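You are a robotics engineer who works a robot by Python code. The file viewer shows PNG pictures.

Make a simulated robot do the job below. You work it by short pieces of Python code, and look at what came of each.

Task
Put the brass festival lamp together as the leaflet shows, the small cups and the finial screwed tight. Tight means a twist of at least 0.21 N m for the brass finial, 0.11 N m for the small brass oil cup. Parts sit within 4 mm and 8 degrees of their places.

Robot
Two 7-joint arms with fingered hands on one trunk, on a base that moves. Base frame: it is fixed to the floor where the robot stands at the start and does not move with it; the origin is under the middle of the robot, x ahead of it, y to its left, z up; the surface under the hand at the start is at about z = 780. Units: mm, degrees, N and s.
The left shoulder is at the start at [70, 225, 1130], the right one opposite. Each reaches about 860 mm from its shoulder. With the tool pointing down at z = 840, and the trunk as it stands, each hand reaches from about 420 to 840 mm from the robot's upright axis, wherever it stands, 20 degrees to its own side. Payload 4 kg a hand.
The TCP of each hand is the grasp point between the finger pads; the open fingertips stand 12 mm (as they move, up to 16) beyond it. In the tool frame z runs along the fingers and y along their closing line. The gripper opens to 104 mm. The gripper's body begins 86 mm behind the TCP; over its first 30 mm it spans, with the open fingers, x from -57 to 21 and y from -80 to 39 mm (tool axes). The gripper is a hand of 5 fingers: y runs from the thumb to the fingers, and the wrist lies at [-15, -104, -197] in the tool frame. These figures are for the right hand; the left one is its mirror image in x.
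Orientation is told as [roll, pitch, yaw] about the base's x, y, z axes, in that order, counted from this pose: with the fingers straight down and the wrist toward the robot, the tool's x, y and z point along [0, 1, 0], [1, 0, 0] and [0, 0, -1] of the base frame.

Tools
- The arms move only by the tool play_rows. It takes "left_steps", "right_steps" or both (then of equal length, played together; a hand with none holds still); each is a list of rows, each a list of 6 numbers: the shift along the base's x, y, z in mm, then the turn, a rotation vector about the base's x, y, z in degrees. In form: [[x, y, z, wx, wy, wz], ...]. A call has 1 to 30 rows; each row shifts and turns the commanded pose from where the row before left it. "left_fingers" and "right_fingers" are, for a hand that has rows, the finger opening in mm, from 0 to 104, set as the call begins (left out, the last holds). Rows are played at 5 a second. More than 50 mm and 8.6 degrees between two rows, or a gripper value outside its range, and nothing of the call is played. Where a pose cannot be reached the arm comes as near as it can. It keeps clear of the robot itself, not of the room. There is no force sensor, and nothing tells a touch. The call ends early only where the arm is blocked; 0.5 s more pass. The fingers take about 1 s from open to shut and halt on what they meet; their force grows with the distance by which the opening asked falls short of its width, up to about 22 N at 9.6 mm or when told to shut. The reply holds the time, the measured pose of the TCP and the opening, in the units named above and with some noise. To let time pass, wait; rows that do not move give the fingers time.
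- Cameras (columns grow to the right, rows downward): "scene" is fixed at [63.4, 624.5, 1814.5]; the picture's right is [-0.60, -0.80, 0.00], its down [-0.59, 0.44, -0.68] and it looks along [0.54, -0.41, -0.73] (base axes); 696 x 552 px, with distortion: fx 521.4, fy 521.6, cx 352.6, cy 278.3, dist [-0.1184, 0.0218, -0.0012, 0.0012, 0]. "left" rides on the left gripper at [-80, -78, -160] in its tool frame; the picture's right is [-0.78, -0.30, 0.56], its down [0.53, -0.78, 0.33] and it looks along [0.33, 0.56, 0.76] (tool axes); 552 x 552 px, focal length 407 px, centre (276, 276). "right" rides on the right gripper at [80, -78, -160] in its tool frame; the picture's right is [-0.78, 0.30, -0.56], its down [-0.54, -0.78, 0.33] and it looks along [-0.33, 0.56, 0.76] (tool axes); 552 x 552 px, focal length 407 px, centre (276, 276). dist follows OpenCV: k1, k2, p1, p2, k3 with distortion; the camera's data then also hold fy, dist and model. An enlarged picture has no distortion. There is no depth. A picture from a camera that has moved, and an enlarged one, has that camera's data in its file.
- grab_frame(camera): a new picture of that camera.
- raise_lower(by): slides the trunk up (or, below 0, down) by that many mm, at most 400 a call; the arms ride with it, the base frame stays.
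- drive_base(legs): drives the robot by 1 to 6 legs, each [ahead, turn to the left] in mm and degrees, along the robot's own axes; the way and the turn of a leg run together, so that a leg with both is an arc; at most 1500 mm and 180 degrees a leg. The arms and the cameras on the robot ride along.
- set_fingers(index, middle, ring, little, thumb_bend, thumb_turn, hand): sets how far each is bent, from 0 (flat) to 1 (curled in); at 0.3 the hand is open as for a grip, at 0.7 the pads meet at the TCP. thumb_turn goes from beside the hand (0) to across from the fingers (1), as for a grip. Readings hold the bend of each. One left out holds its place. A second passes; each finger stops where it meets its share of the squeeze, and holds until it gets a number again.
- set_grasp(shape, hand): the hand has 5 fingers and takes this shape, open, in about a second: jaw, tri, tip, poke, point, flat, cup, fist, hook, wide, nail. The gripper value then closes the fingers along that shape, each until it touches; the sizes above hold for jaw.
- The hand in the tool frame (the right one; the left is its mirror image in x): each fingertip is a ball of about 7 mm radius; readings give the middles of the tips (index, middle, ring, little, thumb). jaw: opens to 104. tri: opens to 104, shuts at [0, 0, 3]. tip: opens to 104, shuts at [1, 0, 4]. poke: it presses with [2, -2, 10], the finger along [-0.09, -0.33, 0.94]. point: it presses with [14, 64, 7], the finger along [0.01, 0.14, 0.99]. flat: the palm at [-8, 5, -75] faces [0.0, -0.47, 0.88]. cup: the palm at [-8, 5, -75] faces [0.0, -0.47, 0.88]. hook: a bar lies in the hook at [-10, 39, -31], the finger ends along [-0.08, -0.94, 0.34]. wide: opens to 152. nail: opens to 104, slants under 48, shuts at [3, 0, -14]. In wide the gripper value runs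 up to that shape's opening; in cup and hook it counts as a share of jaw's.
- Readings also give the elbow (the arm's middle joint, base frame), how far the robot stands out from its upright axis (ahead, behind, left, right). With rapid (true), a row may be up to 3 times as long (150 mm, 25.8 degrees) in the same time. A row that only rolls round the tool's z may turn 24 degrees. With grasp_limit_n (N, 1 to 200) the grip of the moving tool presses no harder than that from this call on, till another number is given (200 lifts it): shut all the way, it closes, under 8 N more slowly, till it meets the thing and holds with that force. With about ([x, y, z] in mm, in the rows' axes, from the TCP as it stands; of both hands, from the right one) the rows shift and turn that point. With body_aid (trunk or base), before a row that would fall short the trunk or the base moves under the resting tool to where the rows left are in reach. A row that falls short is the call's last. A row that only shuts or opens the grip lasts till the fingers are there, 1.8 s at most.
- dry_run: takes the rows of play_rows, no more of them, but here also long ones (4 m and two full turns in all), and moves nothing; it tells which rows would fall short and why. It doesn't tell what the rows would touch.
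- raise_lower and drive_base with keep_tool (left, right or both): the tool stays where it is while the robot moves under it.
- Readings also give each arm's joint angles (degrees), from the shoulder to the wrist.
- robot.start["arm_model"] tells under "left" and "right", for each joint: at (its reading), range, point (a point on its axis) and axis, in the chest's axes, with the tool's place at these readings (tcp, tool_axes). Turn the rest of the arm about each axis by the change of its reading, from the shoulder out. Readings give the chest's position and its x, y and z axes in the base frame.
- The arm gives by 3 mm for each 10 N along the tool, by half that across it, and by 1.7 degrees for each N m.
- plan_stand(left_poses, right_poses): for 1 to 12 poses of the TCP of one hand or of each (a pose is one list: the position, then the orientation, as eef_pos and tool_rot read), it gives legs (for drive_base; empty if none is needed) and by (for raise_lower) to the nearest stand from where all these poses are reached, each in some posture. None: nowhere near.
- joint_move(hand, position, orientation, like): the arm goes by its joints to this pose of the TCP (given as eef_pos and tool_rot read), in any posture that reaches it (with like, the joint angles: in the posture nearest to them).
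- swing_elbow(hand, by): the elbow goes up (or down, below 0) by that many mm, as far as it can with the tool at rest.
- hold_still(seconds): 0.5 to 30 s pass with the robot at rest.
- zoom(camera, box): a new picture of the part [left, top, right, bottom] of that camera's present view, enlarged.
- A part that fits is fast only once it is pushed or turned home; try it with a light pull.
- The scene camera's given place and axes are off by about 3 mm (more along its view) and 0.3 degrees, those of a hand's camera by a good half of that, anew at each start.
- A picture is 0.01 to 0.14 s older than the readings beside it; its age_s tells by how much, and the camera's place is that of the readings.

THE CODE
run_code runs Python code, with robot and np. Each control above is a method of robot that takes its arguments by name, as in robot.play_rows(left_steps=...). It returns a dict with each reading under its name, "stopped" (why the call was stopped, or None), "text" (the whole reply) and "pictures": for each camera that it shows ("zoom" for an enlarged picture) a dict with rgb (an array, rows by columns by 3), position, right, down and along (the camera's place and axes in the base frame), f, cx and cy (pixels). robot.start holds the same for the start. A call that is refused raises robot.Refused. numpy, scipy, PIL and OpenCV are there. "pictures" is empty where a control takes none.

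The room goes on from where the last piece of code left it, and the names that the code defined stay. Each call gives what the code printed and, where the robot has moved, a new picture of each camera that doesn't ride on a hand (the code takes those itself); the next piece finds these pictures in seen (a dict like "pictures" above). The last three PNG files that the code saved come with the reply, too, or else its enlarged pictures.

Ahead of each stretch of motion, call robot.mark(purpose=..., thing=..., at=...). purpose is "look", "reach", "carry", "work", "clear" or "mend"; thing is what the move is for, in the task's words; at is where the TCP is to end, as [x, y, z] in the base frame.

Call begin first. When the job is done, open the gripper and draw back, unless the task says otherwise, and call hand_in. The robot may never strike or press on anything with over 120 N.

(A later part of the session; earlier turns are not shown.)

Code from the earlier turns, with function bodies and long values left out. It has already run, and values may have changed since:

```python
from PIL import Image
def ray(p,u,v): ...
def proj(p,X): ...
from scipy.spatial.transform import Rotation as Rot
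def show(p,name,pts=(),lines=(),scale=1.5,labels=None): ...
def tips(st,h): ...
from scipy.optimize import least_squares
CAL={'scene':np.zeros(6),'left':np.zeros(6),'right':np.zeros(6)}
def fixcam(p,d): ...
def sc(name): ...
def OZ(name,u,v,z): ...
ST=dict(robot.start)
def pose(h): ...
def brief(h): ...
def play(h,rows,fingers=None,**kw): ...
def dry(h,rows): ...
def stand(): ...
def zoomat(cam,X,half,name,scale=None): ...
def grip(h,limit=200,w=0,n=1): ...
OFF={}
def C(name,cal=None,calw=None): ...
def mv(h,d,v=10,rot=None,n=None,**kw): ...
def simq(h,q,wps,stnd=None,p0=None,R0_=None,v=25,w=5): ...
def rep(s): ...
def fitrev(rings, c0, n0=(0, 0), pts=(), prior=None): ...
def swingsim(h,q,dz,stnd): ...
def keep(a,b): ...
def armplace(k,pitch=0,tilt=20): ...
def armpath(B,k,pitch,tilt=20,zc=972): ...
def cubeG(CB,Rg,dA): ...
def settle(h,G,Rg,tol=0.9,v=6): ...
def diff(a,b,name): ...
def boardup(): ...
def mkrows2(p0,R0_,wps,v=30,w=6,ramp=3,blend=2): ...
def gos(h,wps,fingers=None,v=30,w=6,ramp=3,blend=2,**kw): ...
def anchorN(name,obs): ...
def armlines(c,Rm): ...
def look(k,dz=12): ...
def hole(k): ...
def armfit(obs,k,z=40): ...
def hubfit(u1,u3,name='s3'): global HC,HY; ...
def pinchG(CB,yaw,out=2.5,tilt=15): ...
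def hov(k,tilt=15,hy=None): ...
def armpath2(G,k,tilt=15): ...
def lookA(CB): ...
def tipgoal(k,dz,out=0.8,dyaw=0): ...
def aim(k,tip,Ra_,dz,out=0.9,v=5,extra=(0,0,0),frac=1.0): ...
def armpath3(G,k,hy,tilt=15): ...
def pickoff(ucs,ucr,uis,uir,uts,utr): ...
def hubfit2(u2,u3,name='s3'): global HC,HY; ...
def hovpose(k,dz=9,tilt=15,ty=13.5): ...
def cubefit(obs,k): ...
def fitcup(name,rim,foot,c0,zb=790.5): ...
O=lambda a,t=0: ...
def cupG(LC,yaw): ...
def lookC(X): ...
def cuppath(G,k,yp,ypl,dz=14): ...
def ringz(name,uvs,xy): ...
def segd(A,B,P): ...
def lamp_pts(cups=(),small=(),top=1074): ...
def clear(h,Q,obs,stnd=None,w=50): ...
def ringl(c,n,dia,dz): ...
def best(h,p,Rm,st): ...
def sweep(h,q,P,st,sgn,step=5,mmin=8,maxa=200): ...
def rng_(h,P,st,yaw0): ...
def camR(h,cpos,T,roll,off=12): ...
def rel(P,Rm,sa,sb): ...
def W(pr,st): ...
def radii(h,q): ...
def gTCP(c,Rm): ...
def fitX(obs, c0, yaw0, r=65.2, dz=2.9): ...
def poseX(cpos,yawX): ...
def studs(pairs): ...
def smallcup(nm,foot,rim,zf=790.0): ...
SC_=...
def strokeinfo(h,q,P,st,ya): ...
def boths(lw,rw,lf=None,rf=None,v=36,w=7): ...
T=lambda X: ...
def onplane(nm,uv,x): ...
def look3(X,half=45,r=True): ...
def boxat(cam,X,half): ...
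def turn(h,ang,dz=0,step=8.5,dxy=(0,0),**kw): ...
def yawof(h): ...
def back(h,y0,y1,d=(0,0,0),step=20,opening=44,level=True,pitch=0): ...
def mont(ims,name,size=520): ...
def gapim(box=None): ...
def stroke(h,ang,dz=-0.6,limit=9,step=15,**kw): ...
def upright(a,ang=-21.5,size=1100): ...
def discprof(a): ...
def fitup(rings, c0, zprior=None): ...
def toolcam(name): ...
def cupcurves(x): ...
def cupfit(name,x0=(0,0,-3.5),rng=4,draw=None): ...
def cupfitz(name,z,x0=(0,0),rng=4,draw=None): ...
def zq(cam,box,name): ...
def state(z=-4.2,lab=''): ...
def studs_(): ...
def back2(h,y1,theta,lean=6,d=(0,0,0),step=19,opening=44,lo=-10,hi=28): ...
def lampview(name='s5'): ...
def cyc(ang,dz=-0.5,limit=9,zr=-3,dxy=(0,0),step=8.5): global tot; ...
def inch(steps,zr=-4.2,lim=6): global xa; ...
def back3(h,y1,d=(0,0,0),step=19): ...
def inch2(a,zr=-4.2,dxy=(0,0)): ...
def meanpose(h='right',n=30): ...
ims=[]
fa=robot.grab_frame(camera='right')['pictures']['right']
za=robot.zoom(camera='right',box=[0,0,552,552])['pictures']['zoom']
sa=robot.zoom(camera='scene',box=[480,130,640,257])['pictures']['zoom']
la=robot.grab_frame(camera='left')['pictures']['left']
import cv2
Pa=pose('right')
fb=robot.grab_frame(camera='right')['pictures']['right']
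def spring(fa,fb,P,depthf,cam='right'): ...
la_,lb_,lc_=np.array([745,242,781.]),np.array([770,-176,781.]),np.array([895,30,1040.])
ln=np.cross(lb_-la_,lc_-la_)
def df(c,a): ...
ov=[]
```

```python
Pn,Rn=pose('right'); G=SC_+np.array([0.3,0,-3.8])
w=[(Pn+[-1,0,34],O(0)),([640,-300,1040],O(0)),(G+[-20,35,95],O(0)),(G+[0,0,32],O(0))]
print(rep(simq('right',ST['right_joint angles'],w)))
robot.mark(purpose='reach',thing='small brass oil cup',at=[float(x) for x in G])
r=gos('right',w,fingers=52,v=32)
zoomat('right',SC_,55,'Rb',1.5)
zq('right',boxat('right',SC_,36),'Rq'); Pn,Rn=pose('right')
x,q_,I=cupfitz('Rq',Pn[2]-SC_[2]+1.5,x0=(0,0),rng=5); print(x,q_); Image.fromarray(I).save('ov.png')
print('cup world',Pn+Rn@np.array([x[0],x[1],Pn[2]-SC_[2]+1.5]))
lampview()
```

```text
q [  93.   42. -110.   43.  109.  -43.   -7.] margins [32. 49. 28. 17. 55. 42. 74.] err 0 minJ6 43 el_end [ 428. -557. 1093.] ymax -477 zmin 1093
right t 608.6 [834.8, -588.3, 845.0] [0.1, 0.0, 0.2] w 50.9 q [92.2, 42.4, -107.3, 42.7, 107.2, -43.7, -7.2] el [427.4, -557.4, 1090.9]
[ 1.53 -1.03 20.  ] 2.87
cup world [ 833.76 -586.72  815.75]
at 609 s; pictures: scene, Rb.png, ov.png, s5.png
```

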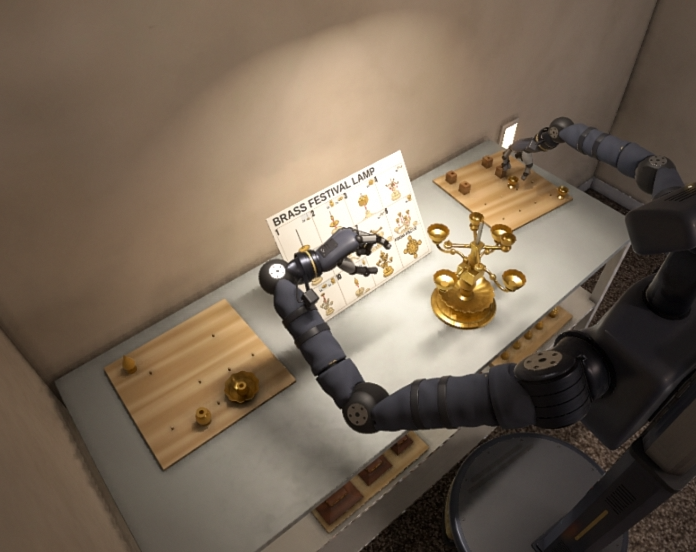

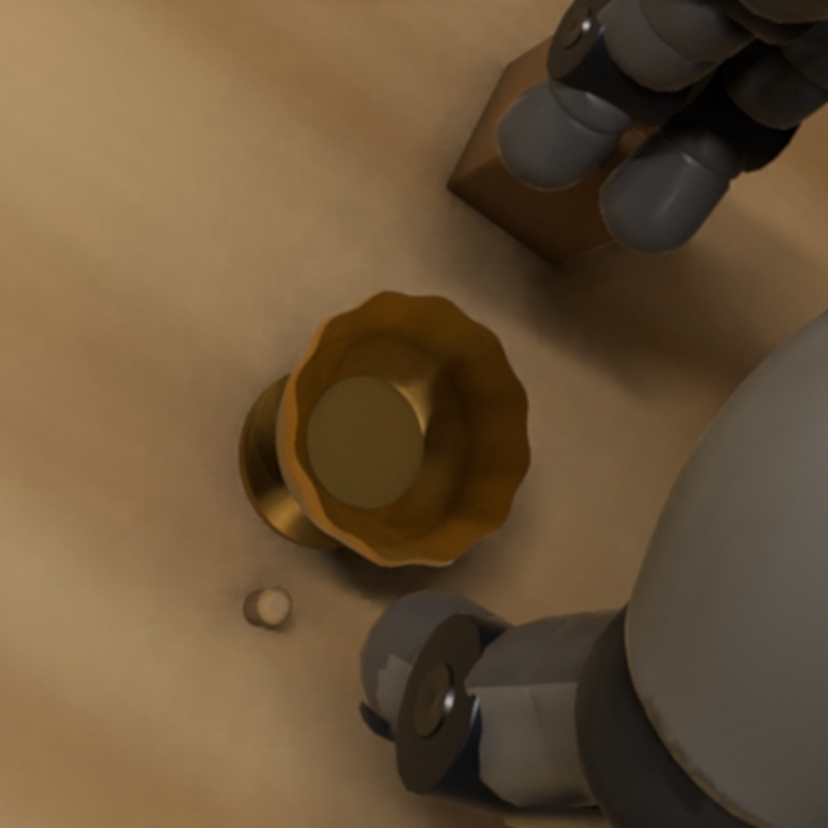

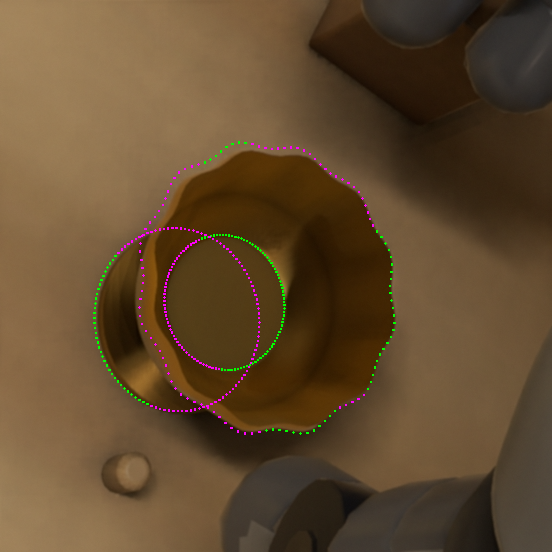

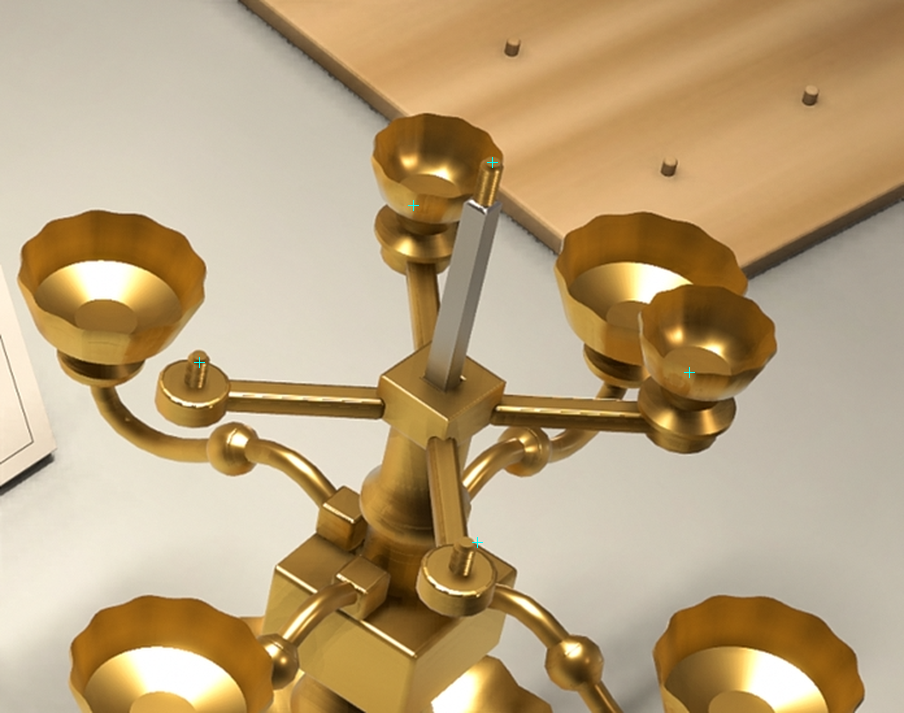

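```python
OFF.pop('Rb',None); b_=OZ('Rb',448,186,789),OZ('Rb',560,264,789); print(b_)
if min(b_[0][0],b_[1][0])>880:
    mv('right',[-0.7,1.3,-32],v=10); ov=[]; x_=state(z=-3,lab='open')
    if np.hypot(*x_[:2])<2.5: grip('right',9); state(z=-3,lab='grip')
    mont(ov,'ov')
```

```text
(array([ 882.92, -588.29,  789.  ]), array([ 882.02, -612.05,  789.  ]))
right t 609.8 [834.7, -587.3, 820.4] [-0.2, -0.8, 0.1] w 51.4 q [88.8, 42.1, -106.2, 42.2, 106.7, -40.5, -7.5] el [427.9, -555.7, 1075.7]
open cup [ 4.92 -3.16 18.83] 2.33 yaw 0.1 w 51.4 tips [[8.8, 32.8], [-8.7, 33.8], [-0.4, -34.1]]
at 610 s; pictures: scene, ov.png
```

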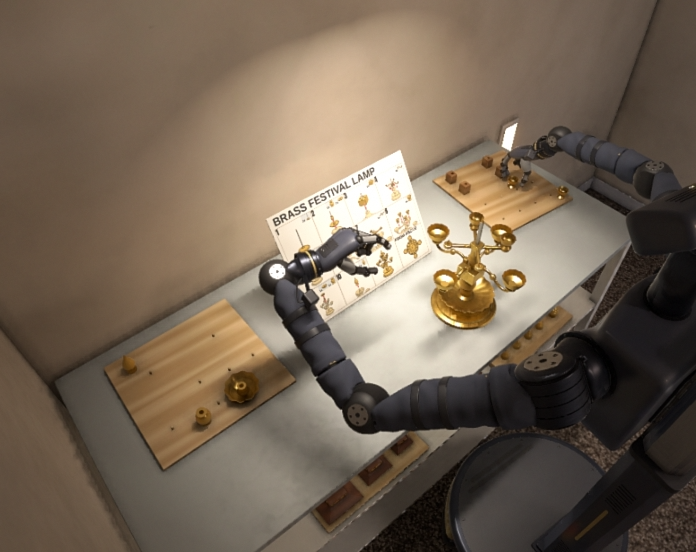

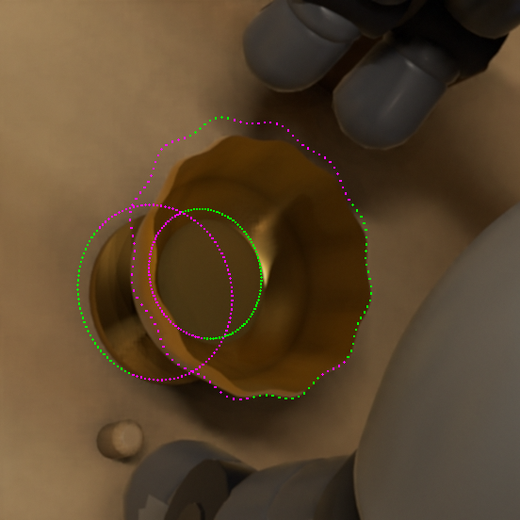

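```python
zoomat('scene',SC_+[25,0,5],60,'s5',1.3); zoomat('right',SC_+[35,-5,10],60,'Rb',1.5); zoomat('left',SC_+[25,0,10],70,'Lb',1.5)
print(tips(ST,'right').round(1))
```

```text
[[ 867.5 -578.5  816.9]
 [ 868.6 -596.   816.7]
 [ 826.9 -612.4  876.1]
 [ 825.7 -625.2  881.9]
 [ 800.6 -587.8  816.8]]
at 610 s; pictures: s5.png, Rb.png, Lb.png
```

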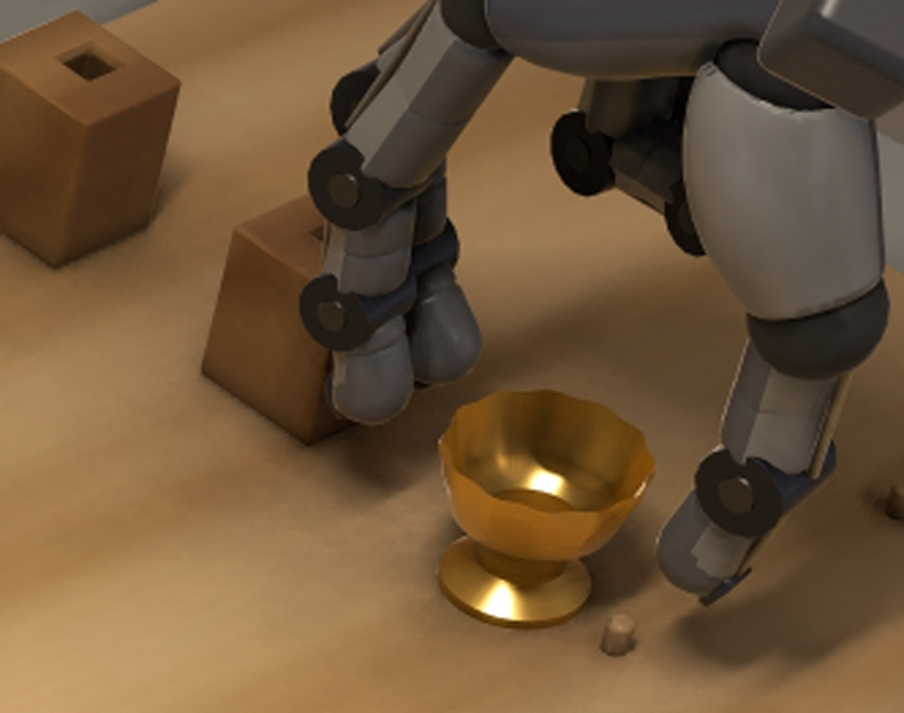

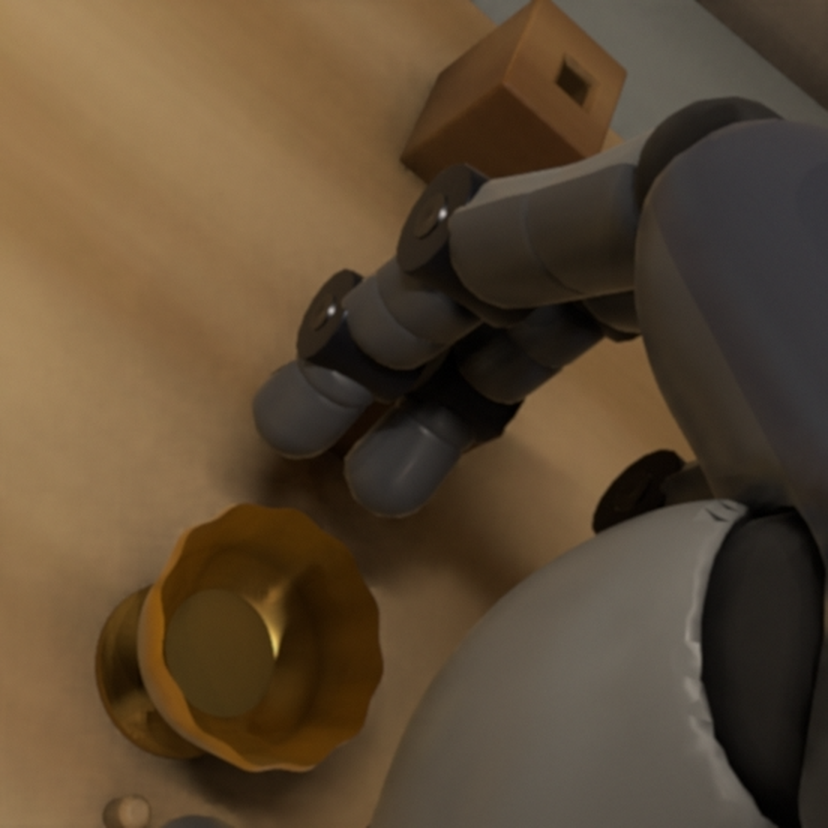

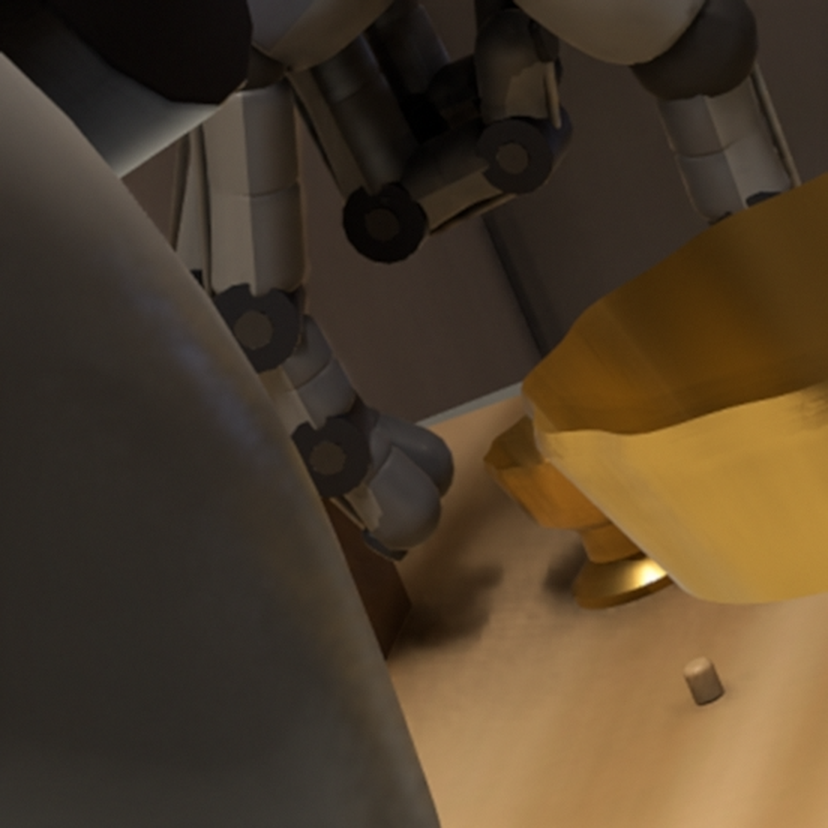

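```python
Pc=np.array([834.1,-587.0,813.0])  # commanded pose
wq=[(Pc+[0,0,13],O(0)),(Pc+[0,0,13],O(32)),(Pc,O(32))]
print(rep(simq('right',ST['right_joint angles'],wq)))
rows=[[0,0,6,0,0,0],[0,0,5,0,0,2],[0,0,2,0,0,7],[0,0,0,0,0,8],[0,0,0,0,0,8],[0,0,-2,0,0,5],[0,0,-4,0,0,2],[0,0,-4,0,0,0],[0,0,-3,0,0,0]]
print(dry('right',rows))
if 'every row' in dry('right',rows):
    robot.mark(purpose='mend',thing='small brass oil cup',at=[float(x) for x in Pc])
    play('right',rows,fingers=47); brief('right'); ov=[]; x_=state(z=-3,lab='open'); mont(ov,'ov'); zoomat('scene',SC_+[25,0,5],60,'s5',1.3)
```

```text
q [ 81.  40. -90.  30. 124. -59. -57.] margins [ 81.  49.  41.  -1.  38.  48. 104.] err 37 minJ6 40 el_end [ 432. -546. 1047.] ymax -479 zmin 1047
right hand would fall short: row 6 (row 6: the arm is stretched; short by 2.0 mm and 4.0 degrees; no clear posture reaches the last pose from here; it does with the base 100.0 mm ahead and 0.0 to the left; it does with the tool turned by [-7.0, -29.0, 0.0] degrees about the base axes; with body_aid the robot looks for a place from which the rows are in reach)
at 610 s; pictures: scene
```

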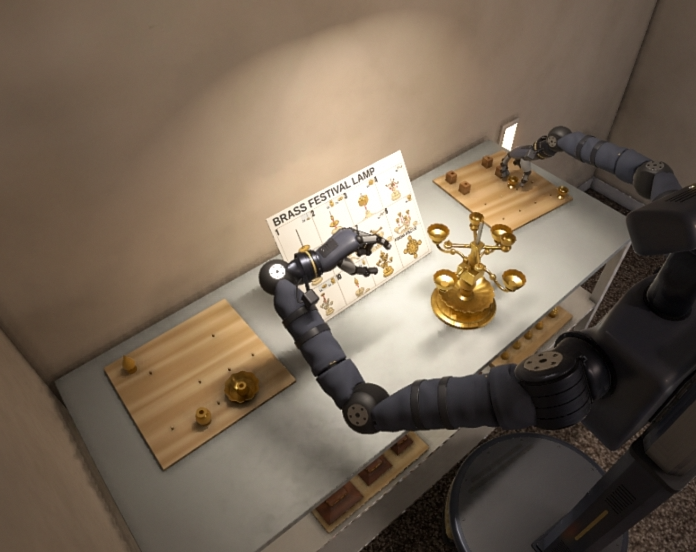

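```python
wq=[(Pc+[0,0,13],O(0)),(Pc+[0,0,13],O(-52)),(Pc,O(-52))]
print(rep(simq('right',ST['right_joint angles'],wq)))
rows=[[0,0,6,0,0,0],[0,0,6,0,0,-2],[0,0,3,0,0,-8],[0,0,0,0,0,-8.5],[0,0,0,0,0,-8.5],[0,0,0,0,0,-8.5],[0,0,-1,0,0,-8.5],[0,0,-3,0,0,-6],[0,0,-4,0,0,-2],[0,0,-4,0,0,0],[0,0,-3,0,0,0]]
print(dry('right',rows))
if 'every row' in dry('right',rows):
    robot.mark(purpose='mend',thing='small brass oil cup',at=[float(x) for x in Pc])
    play('right',rows,fingers=47); brief('right'); ov=[]; x_=state(z=-3,lab='open'); mont(ov,'ov'); zoomat('scene',SC_+[25,0,5],60,'s5',1.3)
```

```text
q [  96.   31. -128.   44.   82.  -53.   73.] margins [72. 54. 19. 40. 57. 62. 99.] err 0 minJ6 40 el_end [ 462. -508. 1104.] ymax -508 zmin 1083
every row is in reach
right t 612.2 [835.1, -587.9, 815.2] [0.1, -0.3, -51.8] w 46.0 q [94.5, 32.9, -121.8, 45.5, 76.8, -55.4, 72.7] el [460.0, -515.6, 1097.9]
open cup [ 0.64 -2.33 27.39] 2.43 yaw -51.8 w 46.0 tips [[9.1, 30.7], [-9.2, 30.0], [-0.3, -31.0]]
at 612 s; pictures: scene, ov.png, s5.png
```

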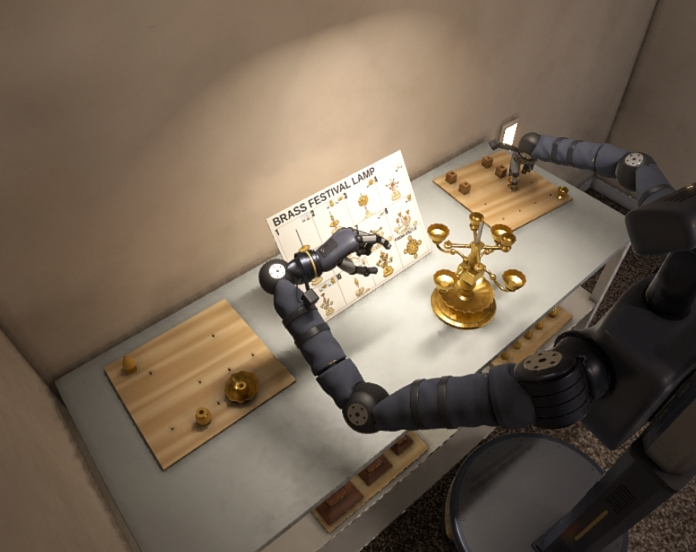

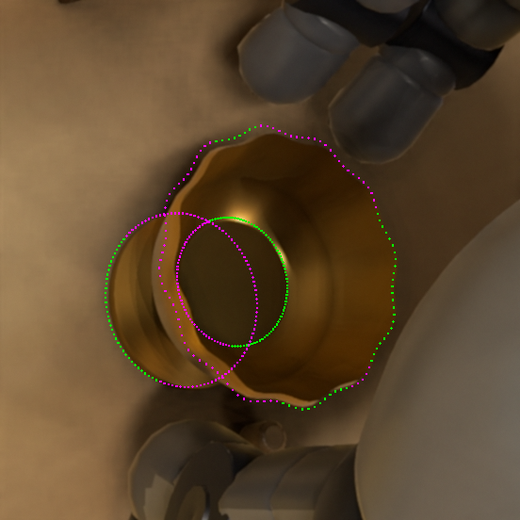

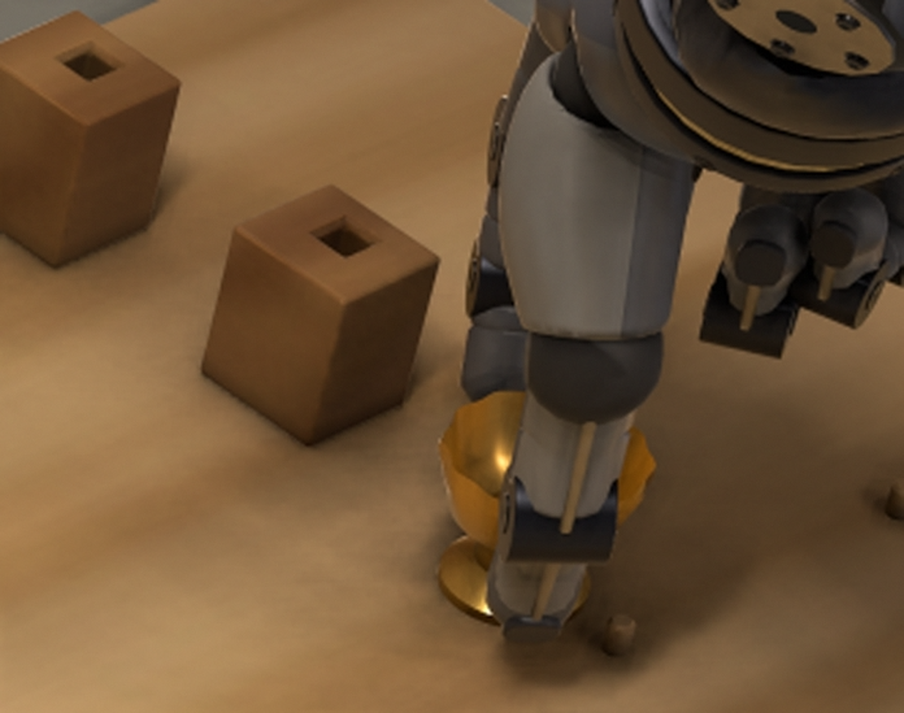

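```python
robot.mark(purpose='reach',thing='small brass oil cup',at=[float(x) for x in Pc])
mv('right',[-0.8,1.0,-2.0],v=4); grip('right',9); ov=[]; state(z=-3,lab='grip'); mont(ov,'ov')
XY=2.6; STUD=studs_(); S=STUD[0]; print(STUD)
E=S+np.array([2,-2,27]); Pn,Rn=pose('right')
w=[(Pn+[0,0,50],O(-48)),([790,-400,985],O(15)),([730,-190,1070],O(90)),(E+[22,-10,25],O(138)),(E,O(148))]
s=simq('right',ST['right_joint angles'],w); print(rep(s))
def ring_pts(c,z=1019,r=17): return [(c[0]+r*np.cos(a),c[1]+r*np.sin(a),z,2) for a in np.radians(np.arange(0,360,30))]
PEG=[(594.9,-220.8),(689.9,-97.5),(567,-5),(474.5,-127.4)]
obs=lamp_pts(cups=(0,1,2,3),small=ring_pts(STUD[2])+ring_pts(STUD[3]))
print(clear('right',s['Q'],obs,w=30))
s2=simq('right',s['q'],[(E-[0,0,14],O(148))]); a=strokeinfo('right',s2['q'],E-[0,0,14],stand(),148); print(a[:4]); print(clear('right',a[4],obs,w=44), len(a[4]))
```

```text
right t 612.9 [833.1, -585.2, 812.7] [-0.1, -0.3, -52.1] w 46.0 q [94.4, 32.9, -121.9, 46.0, 76.4, -55.6, 73.7] el [460.8, -515.7, 1098.5]
right t 614.6 [833.2, -585.2, 812.5] [-0.1, -0.3, -52.1] w 25.4 q [94.4, 32.8, -121.9, 45.9, 76.4, -55.6, 73.7] el [460.8, -515.7, 1098.5]
[[7.9, 19.4, 3.7], [-8.6, 19.7, 3.8], [-24.5, -7.1, -61.0], [-36.4, -7.0, -65.8], [-0.5, -19.7, 3.3]] [0.61, 0.61, 0.98, 0.99, 0.6, 1.0]
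grip cup [-1.74  0.86 28.27] 2.32 yaw -52.1 w 25.4 tips [[7.9, 19.4], [-8.6, 19.7], [-0.5, -19.7]]
{0: array([ 626.1 ,  -65.18, 1001.7 ]), 1: array([ 533.28,  -69.4 , 1001.7 ]), 2: array([ 537.5 , -162.22, 1001.7 ]), 3: array([ 630.32, -158.  , 1001.7 ])}
q [ 102.   -2.  -82.   48.  132. -106.  -90.] margins [59. 21. 25. 41. 31.  9. 82.] err 0 minJ6 53 el_end [ 508. -321. 1155.] ymax -321 zmin 1110
{'palm1': (42, 42), 'index': (43, 42), 'thumb': (46, 38), 'index2': (46, 42), 'mid': (59, 42)}
(148, -52, array([ 405., -449., 1147.]), array([ 510., -249., 1329.]))
{'thumbb': (-11, 21), 'thumb': (-5, 21), 'palm2': (6, 38), 'rest': (18, 40), 'mid': (28, 40)} 41
at 615 s; pictures: scene, ov.png
```

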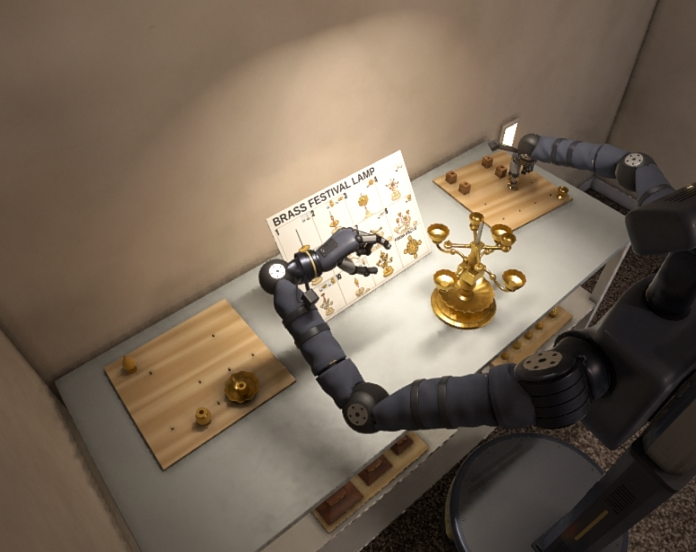

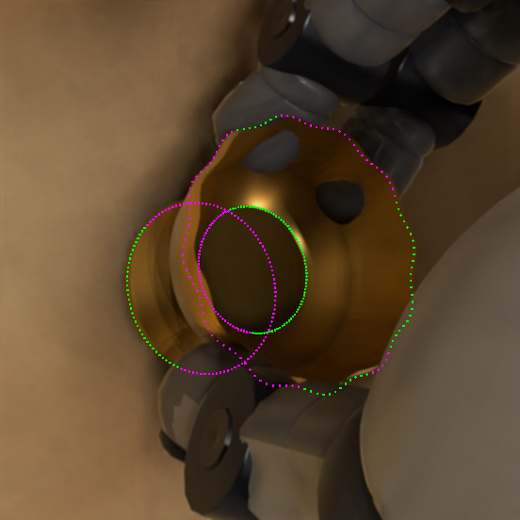

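```python
w[-1]=(E,O(147))
robot.mark(purpose='carry',thing='small brass oil cup',at=[float(x) for x in S+[0,0,13]])
r=gos('right',w,v=28,w=7,ramp=4)
look3(S+[0,0,12],38,r=False)
ov=[]; state(z=-3); mont(ov,'ov',600)
```

```text
right t 622.4 [629.2, -66.8, 1029.4] [0.0, 0.3, 147.4] w 24.6 q [103.6, -2.0, -86.3, 48.6, 135.8, -104.7, -90.7] el [505.7, -323.8, 1161.7]
 cup [-1.72  0.53  0.77] 2.45 yaw 147.4 w 24.6 tips [[8.2, 18.0], [-9.8, 18.3], [0.4, -21.5]]
at 622 s; pictures: scene, s5.png, Lb.png, ov.png
```

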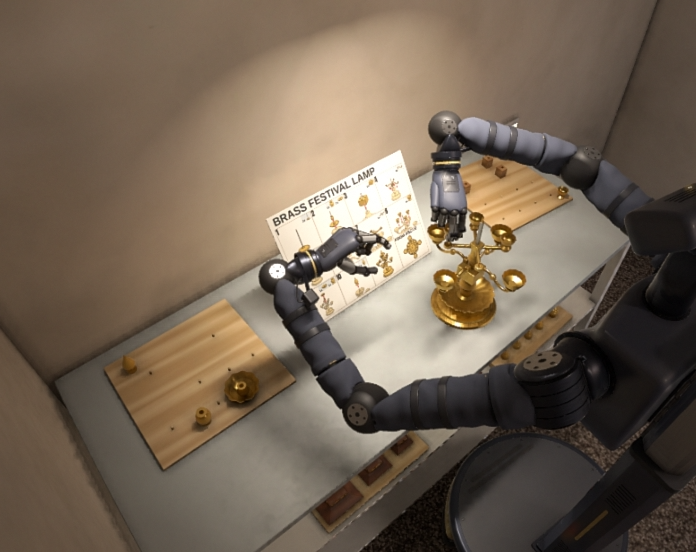

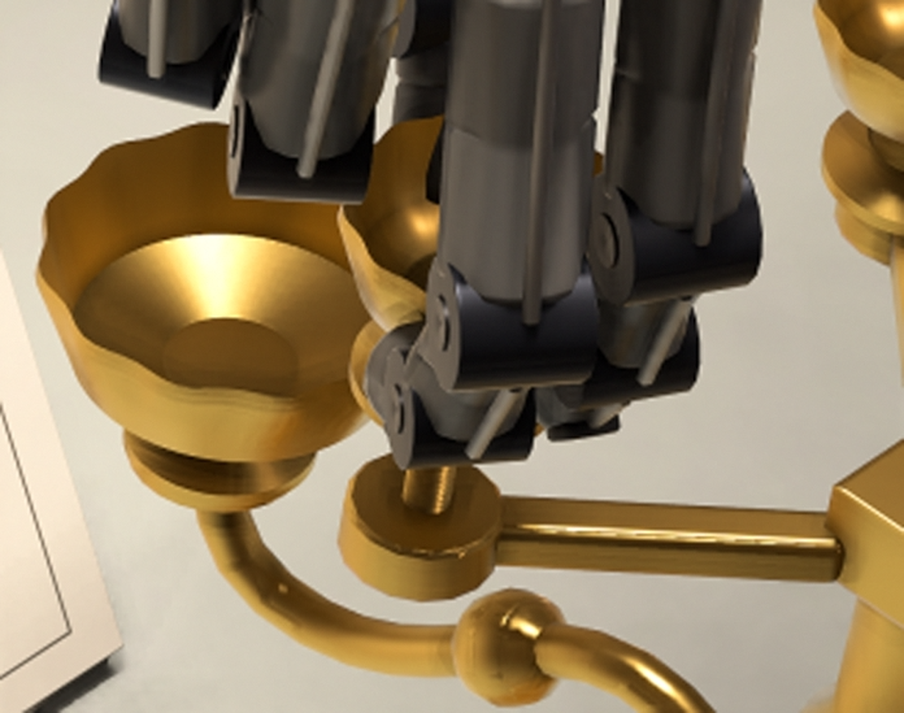

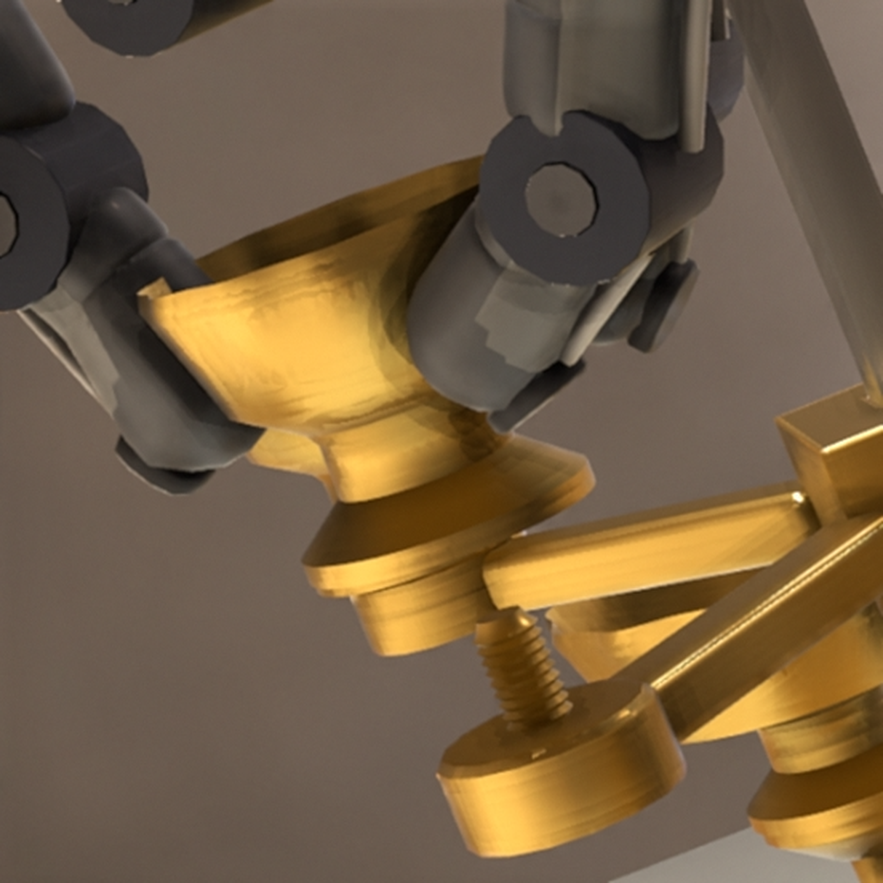

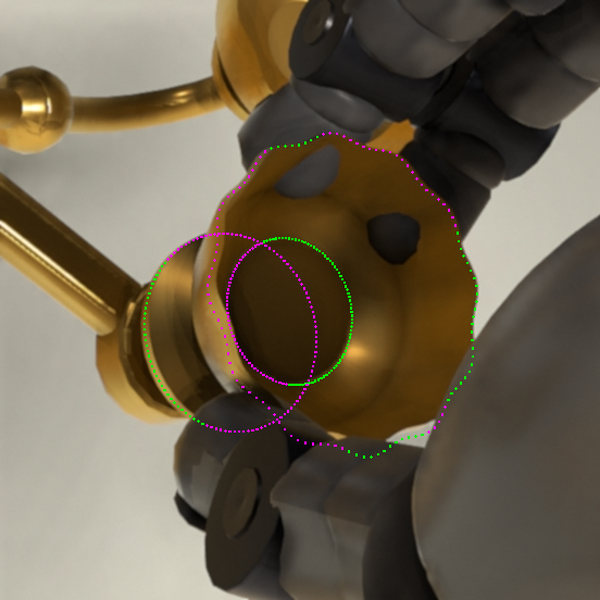

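```python
anchorN('s5',[((424,503),S-[0,0,9.7])]); anchorN('Lb',[((503,617),S)])
top,nn=fitrev([('s5',[(351,372),(358,337),(372,321)],25.6,-27.0),('s5',[(352,390),(364,412),(381,428),(541,431)],25.6,-28.7),
 ('Lb',[(303,560),(587,459)],25.6,-27.0),('Lb',[(310,586),(330,597),(400,585),(470,558),(550,516),(594,484)],25.6,-28.7),
 ('Lb',[(139,292),(215,283),(300,255),(400,217),(300,215),(400,180),(470,158)],36.6,0),('s5',[(339,215),(375,145),(440,117),(601,160),(385,268)],36.6,0)],S+[0,0,36])
print('foot',top-28.7*nn, 'minus stud',top-28.7*nn-S)
for n_ in('s5','Lb'): show(C(n_),n_+'o',pts=[S],scale=sc(n_),lines=[ringl(top,nn,25.6,-28.7),ringl(top,nn,25.6,-27),ringl(top,nn,36.6,0),ringl(S,np.array([0,0,1.]),19.4,-9.7),ringl(S,np.array([0,0,1.]),19.4,-17.7)])
```

```text
s5 off [ 0.5 -1.2  1.3] spread 0.0
Lb off [-0.2 -1.2  5.8] spread 0.0
top [ 626.58  -68.85 1037.85] axis [-0.03 -0.03  1.  ] lean 2.2 res [ 0.1 -0.1 -0.3  0.2  0.2  0.3  0.2 -0.4 -0.4 -0.2 -0.4 -0.5 -0.1  0.5  0.1  0.1  0.   0.1  0.1 -0.1 -0.  -0.1 -0.5  0.9  0.6  0.6  0.5]
foot [ 627.38  -68.1  1009.17] minus stud [ 1.27 -2.91  7.47]
at 622 s; pictures: s5o.png, Lbo.png
```

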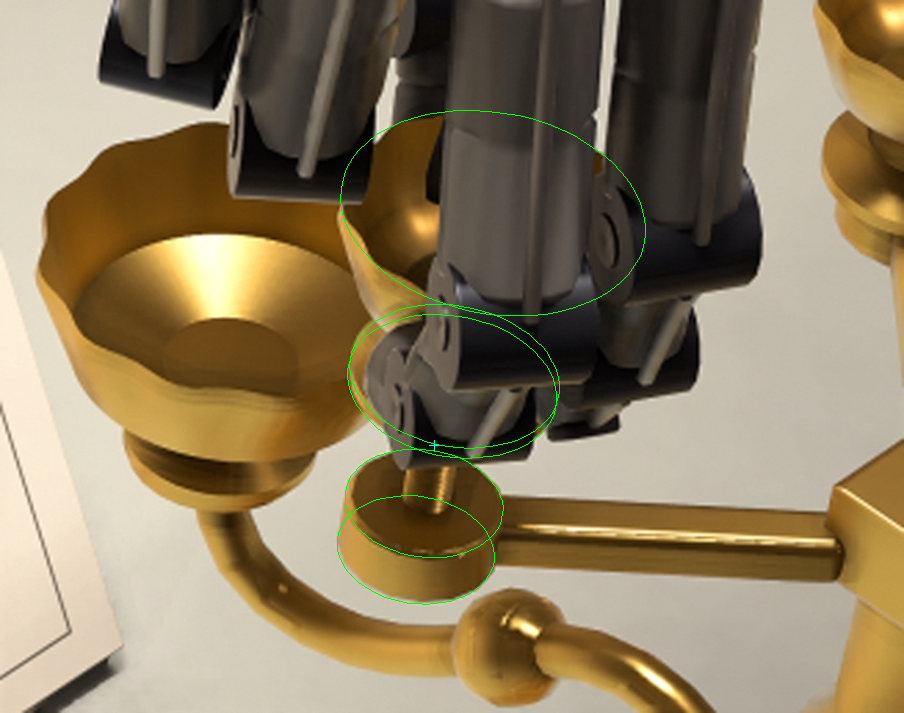

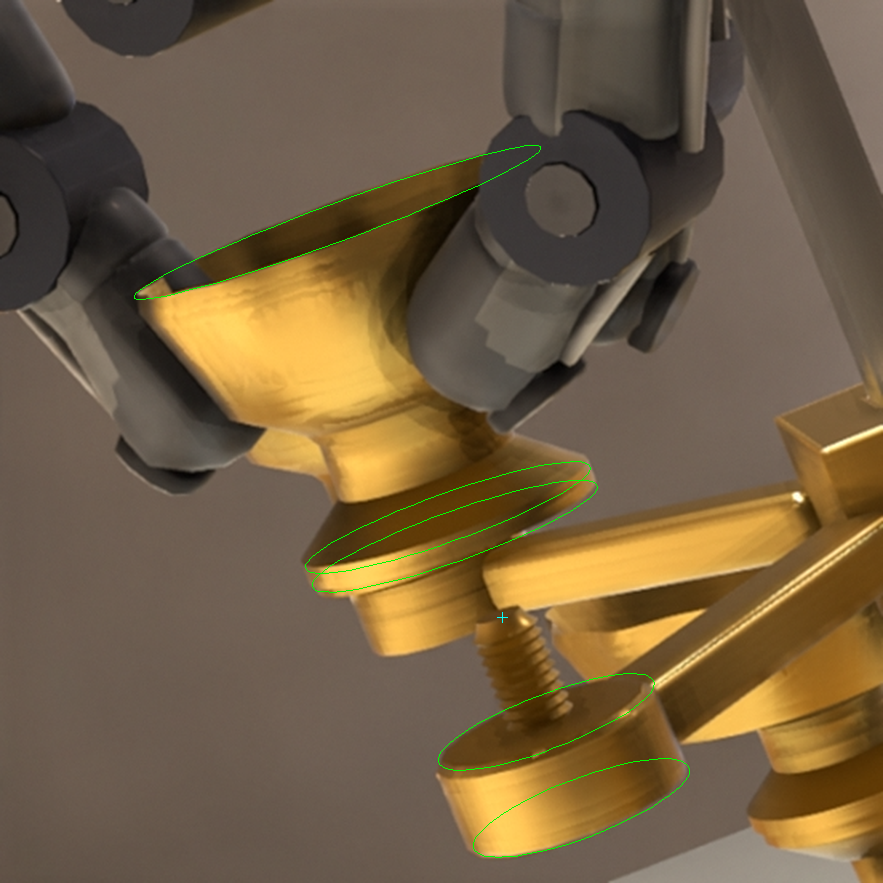

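```python
mv('right',[-1.3,2.7,-6.3],v=3)
look3(S+[0,0,12],38,r=False)
anchorN('s5',[((424,503),S-[0,0,9.7])]); anchorN('Lb',[((503,617),S)])
for n_ in('s5','Lb'): show(C(n_),n_+'o',pts=[S],scale=sc(n_),lines=[ringl(S,nn,25.6,1.5),ringl(S,nn,25.6,3.2),ringl(S,nn,36.6,30.2),ringl(S,np.array([0,0,1.]),19.4,-9.7)])
```

```text
right t 623.5 [626.9, -65.0, 1021.7] [0.1, 0.3, 147.3] w 24.4 q [103.0, -2.1, -86.3, 49.1, 135.3, -104.0, -90.5] el [506.1, -321.7, 1160.5]
s5 off [ 0.5 -1.2  1.3] spread 0.0
Lb off [ 0.1 -1.1  5.3] spread 0.0
at 624 s; pictures: scene, Lb.png, s5o.png, Lbo.png
```

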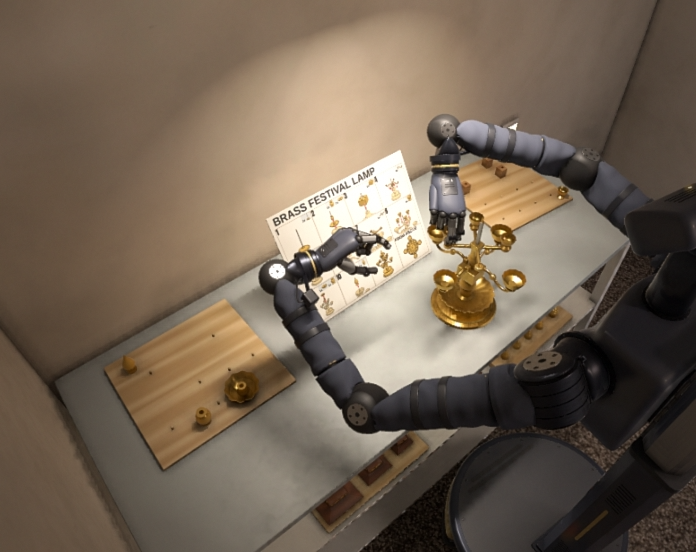

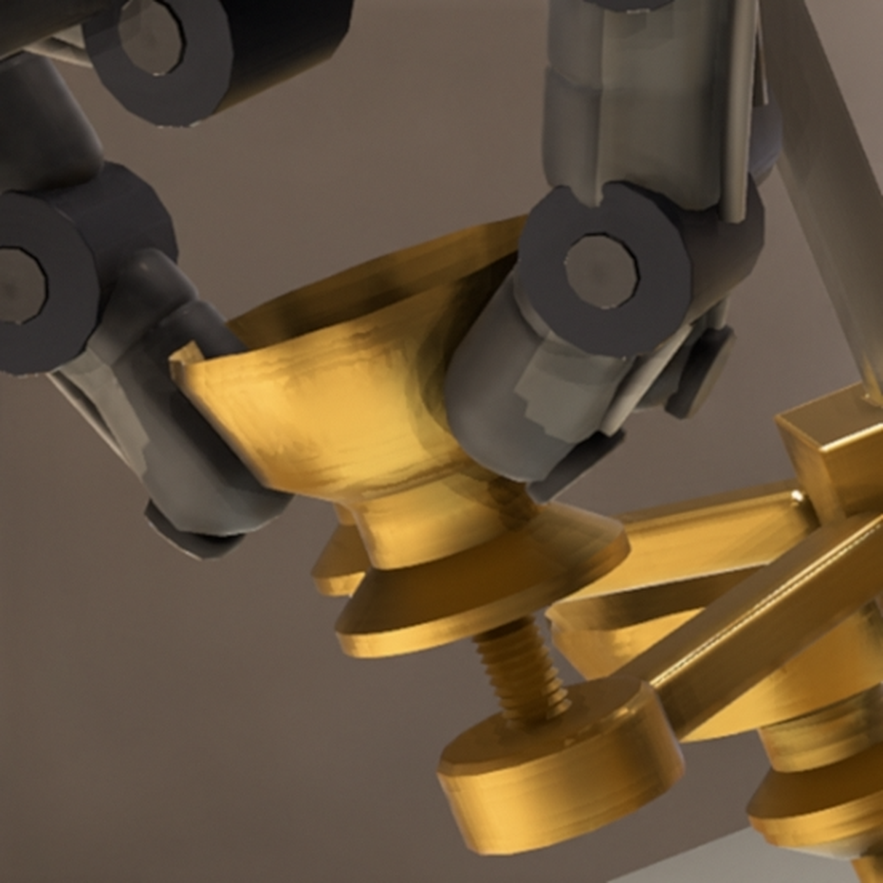

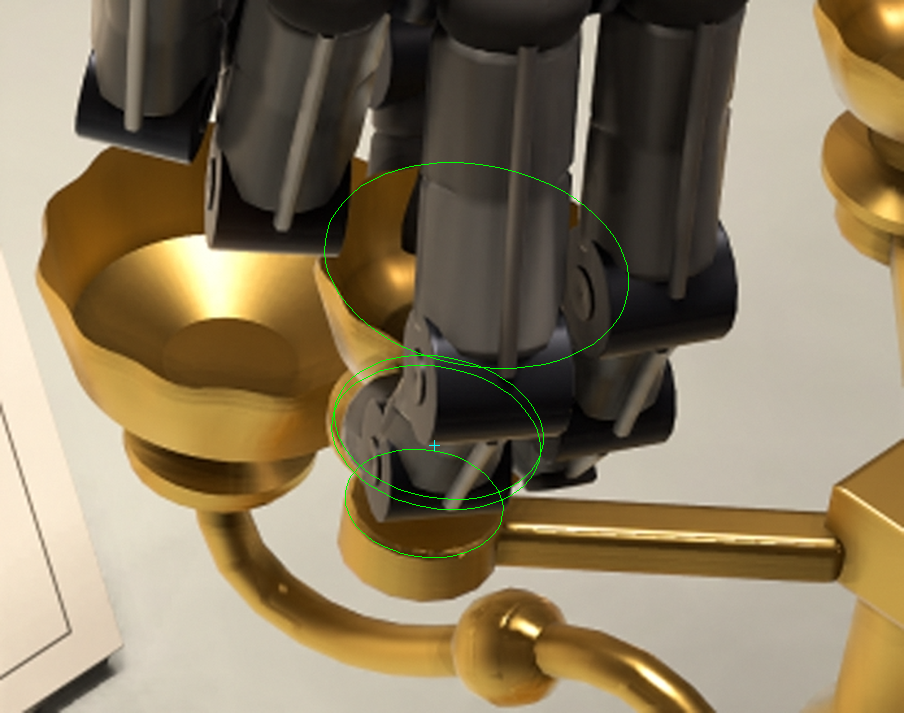

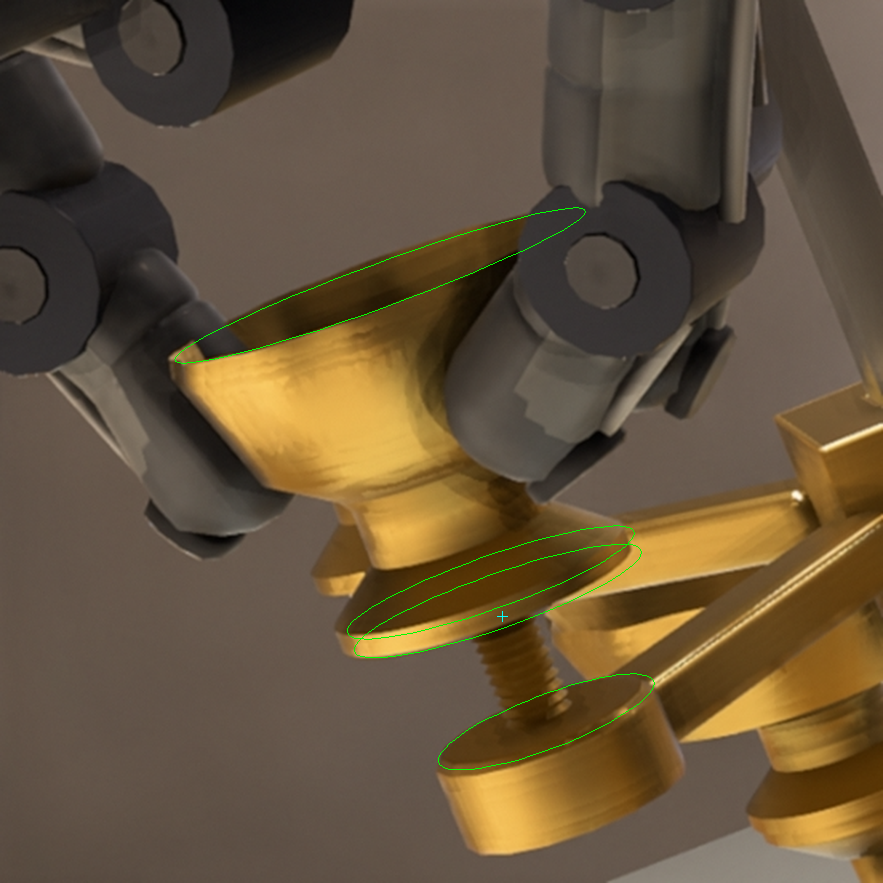

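```python
BG=boxat('left',S+[0,0,-3],22)
a=gapim()
play('right',[[-0.8,0,-0.8,0,0,0],[0,0,-1.5,0,0,0],[0,0,-2,0,0,0],[0,0,-1.7,0,0,0]]); brief('right')
b=gapim(); ov=[]; state(z=-3)
mont([a,b,ov[0]],'m')
```

```text
right t 624.6 [628.0, -64.2, 1017.4] [0.1, 0.2, 147.4] w 25.4 q [102.2, -1.7, -86.3, 50.1, 134.8, -103.3, -90.4] el [506.4, -327.1, 1154.3]
 cup [-2.34  0.91  0.28] 2.39 yaw 147.4 w 25.4 tips [[8.5, 18.7], [-9.8, 18.3], [-0.2, -21.3]]
at 625 s; pictures: scene, m.png
```

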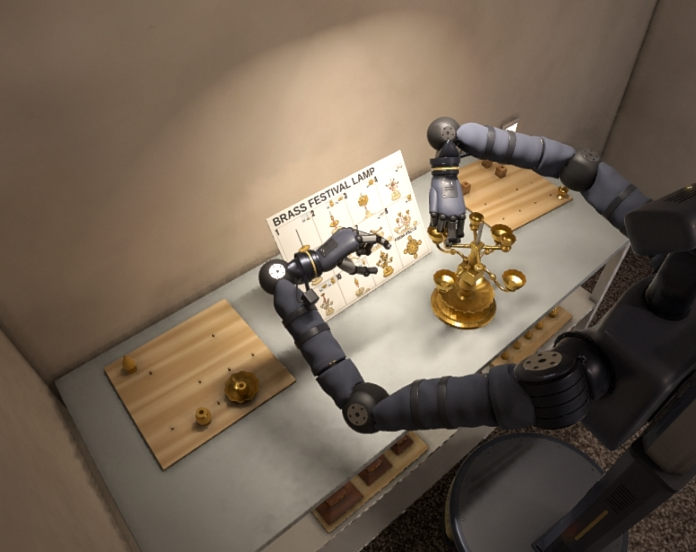

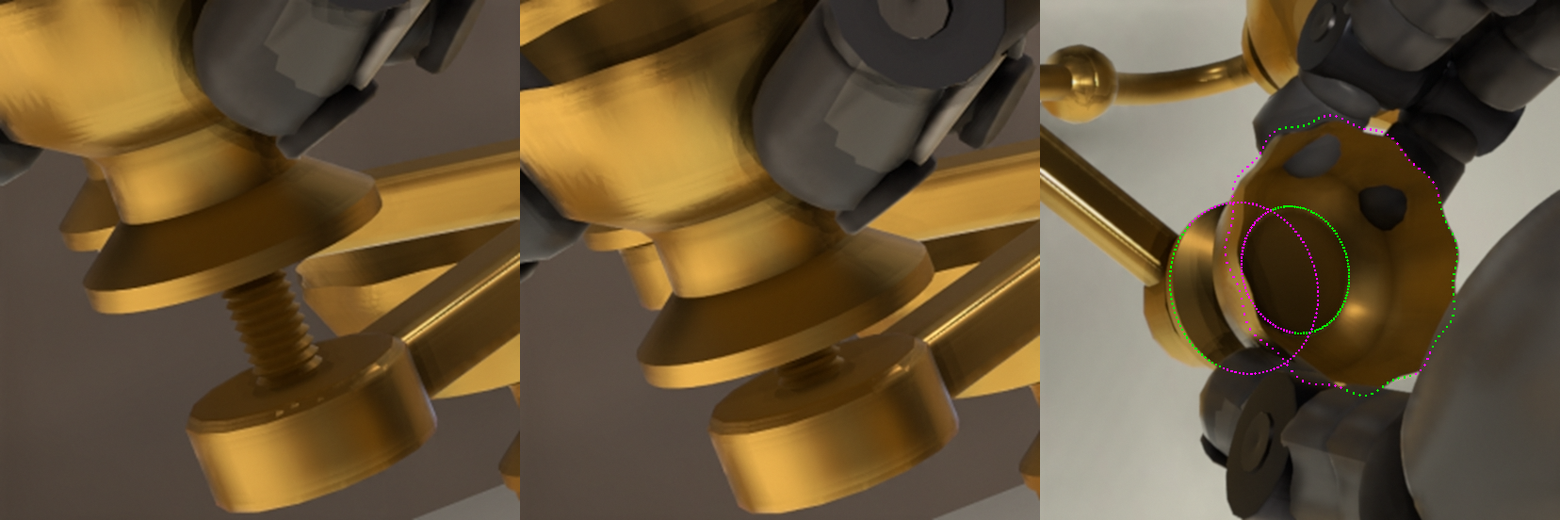

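```python
mv('right',[0,0,-3.0],v=2)
c=gapim(); ov=[]; x_=state(z=-3)
mont([b,c,ov[0]],'m')
```

```text
right t 625.3 [627.0, -64.4, 1014.3] [0.1, 0.2, 147.4] w 25.5 q [102.0, -1.6, -86.4, 50.3, 134.7, -103.1, -90.5] el [507.7, -325.9, 1154.4]
 cup [-2.54  1.    0.34] 2.44 yaw 147.4 w 25.5 tips [[8.5, 18.7], [-9.8, 18.3], [-0.2, -21.3]]
at 625 s; pictures: scene, m.png
```

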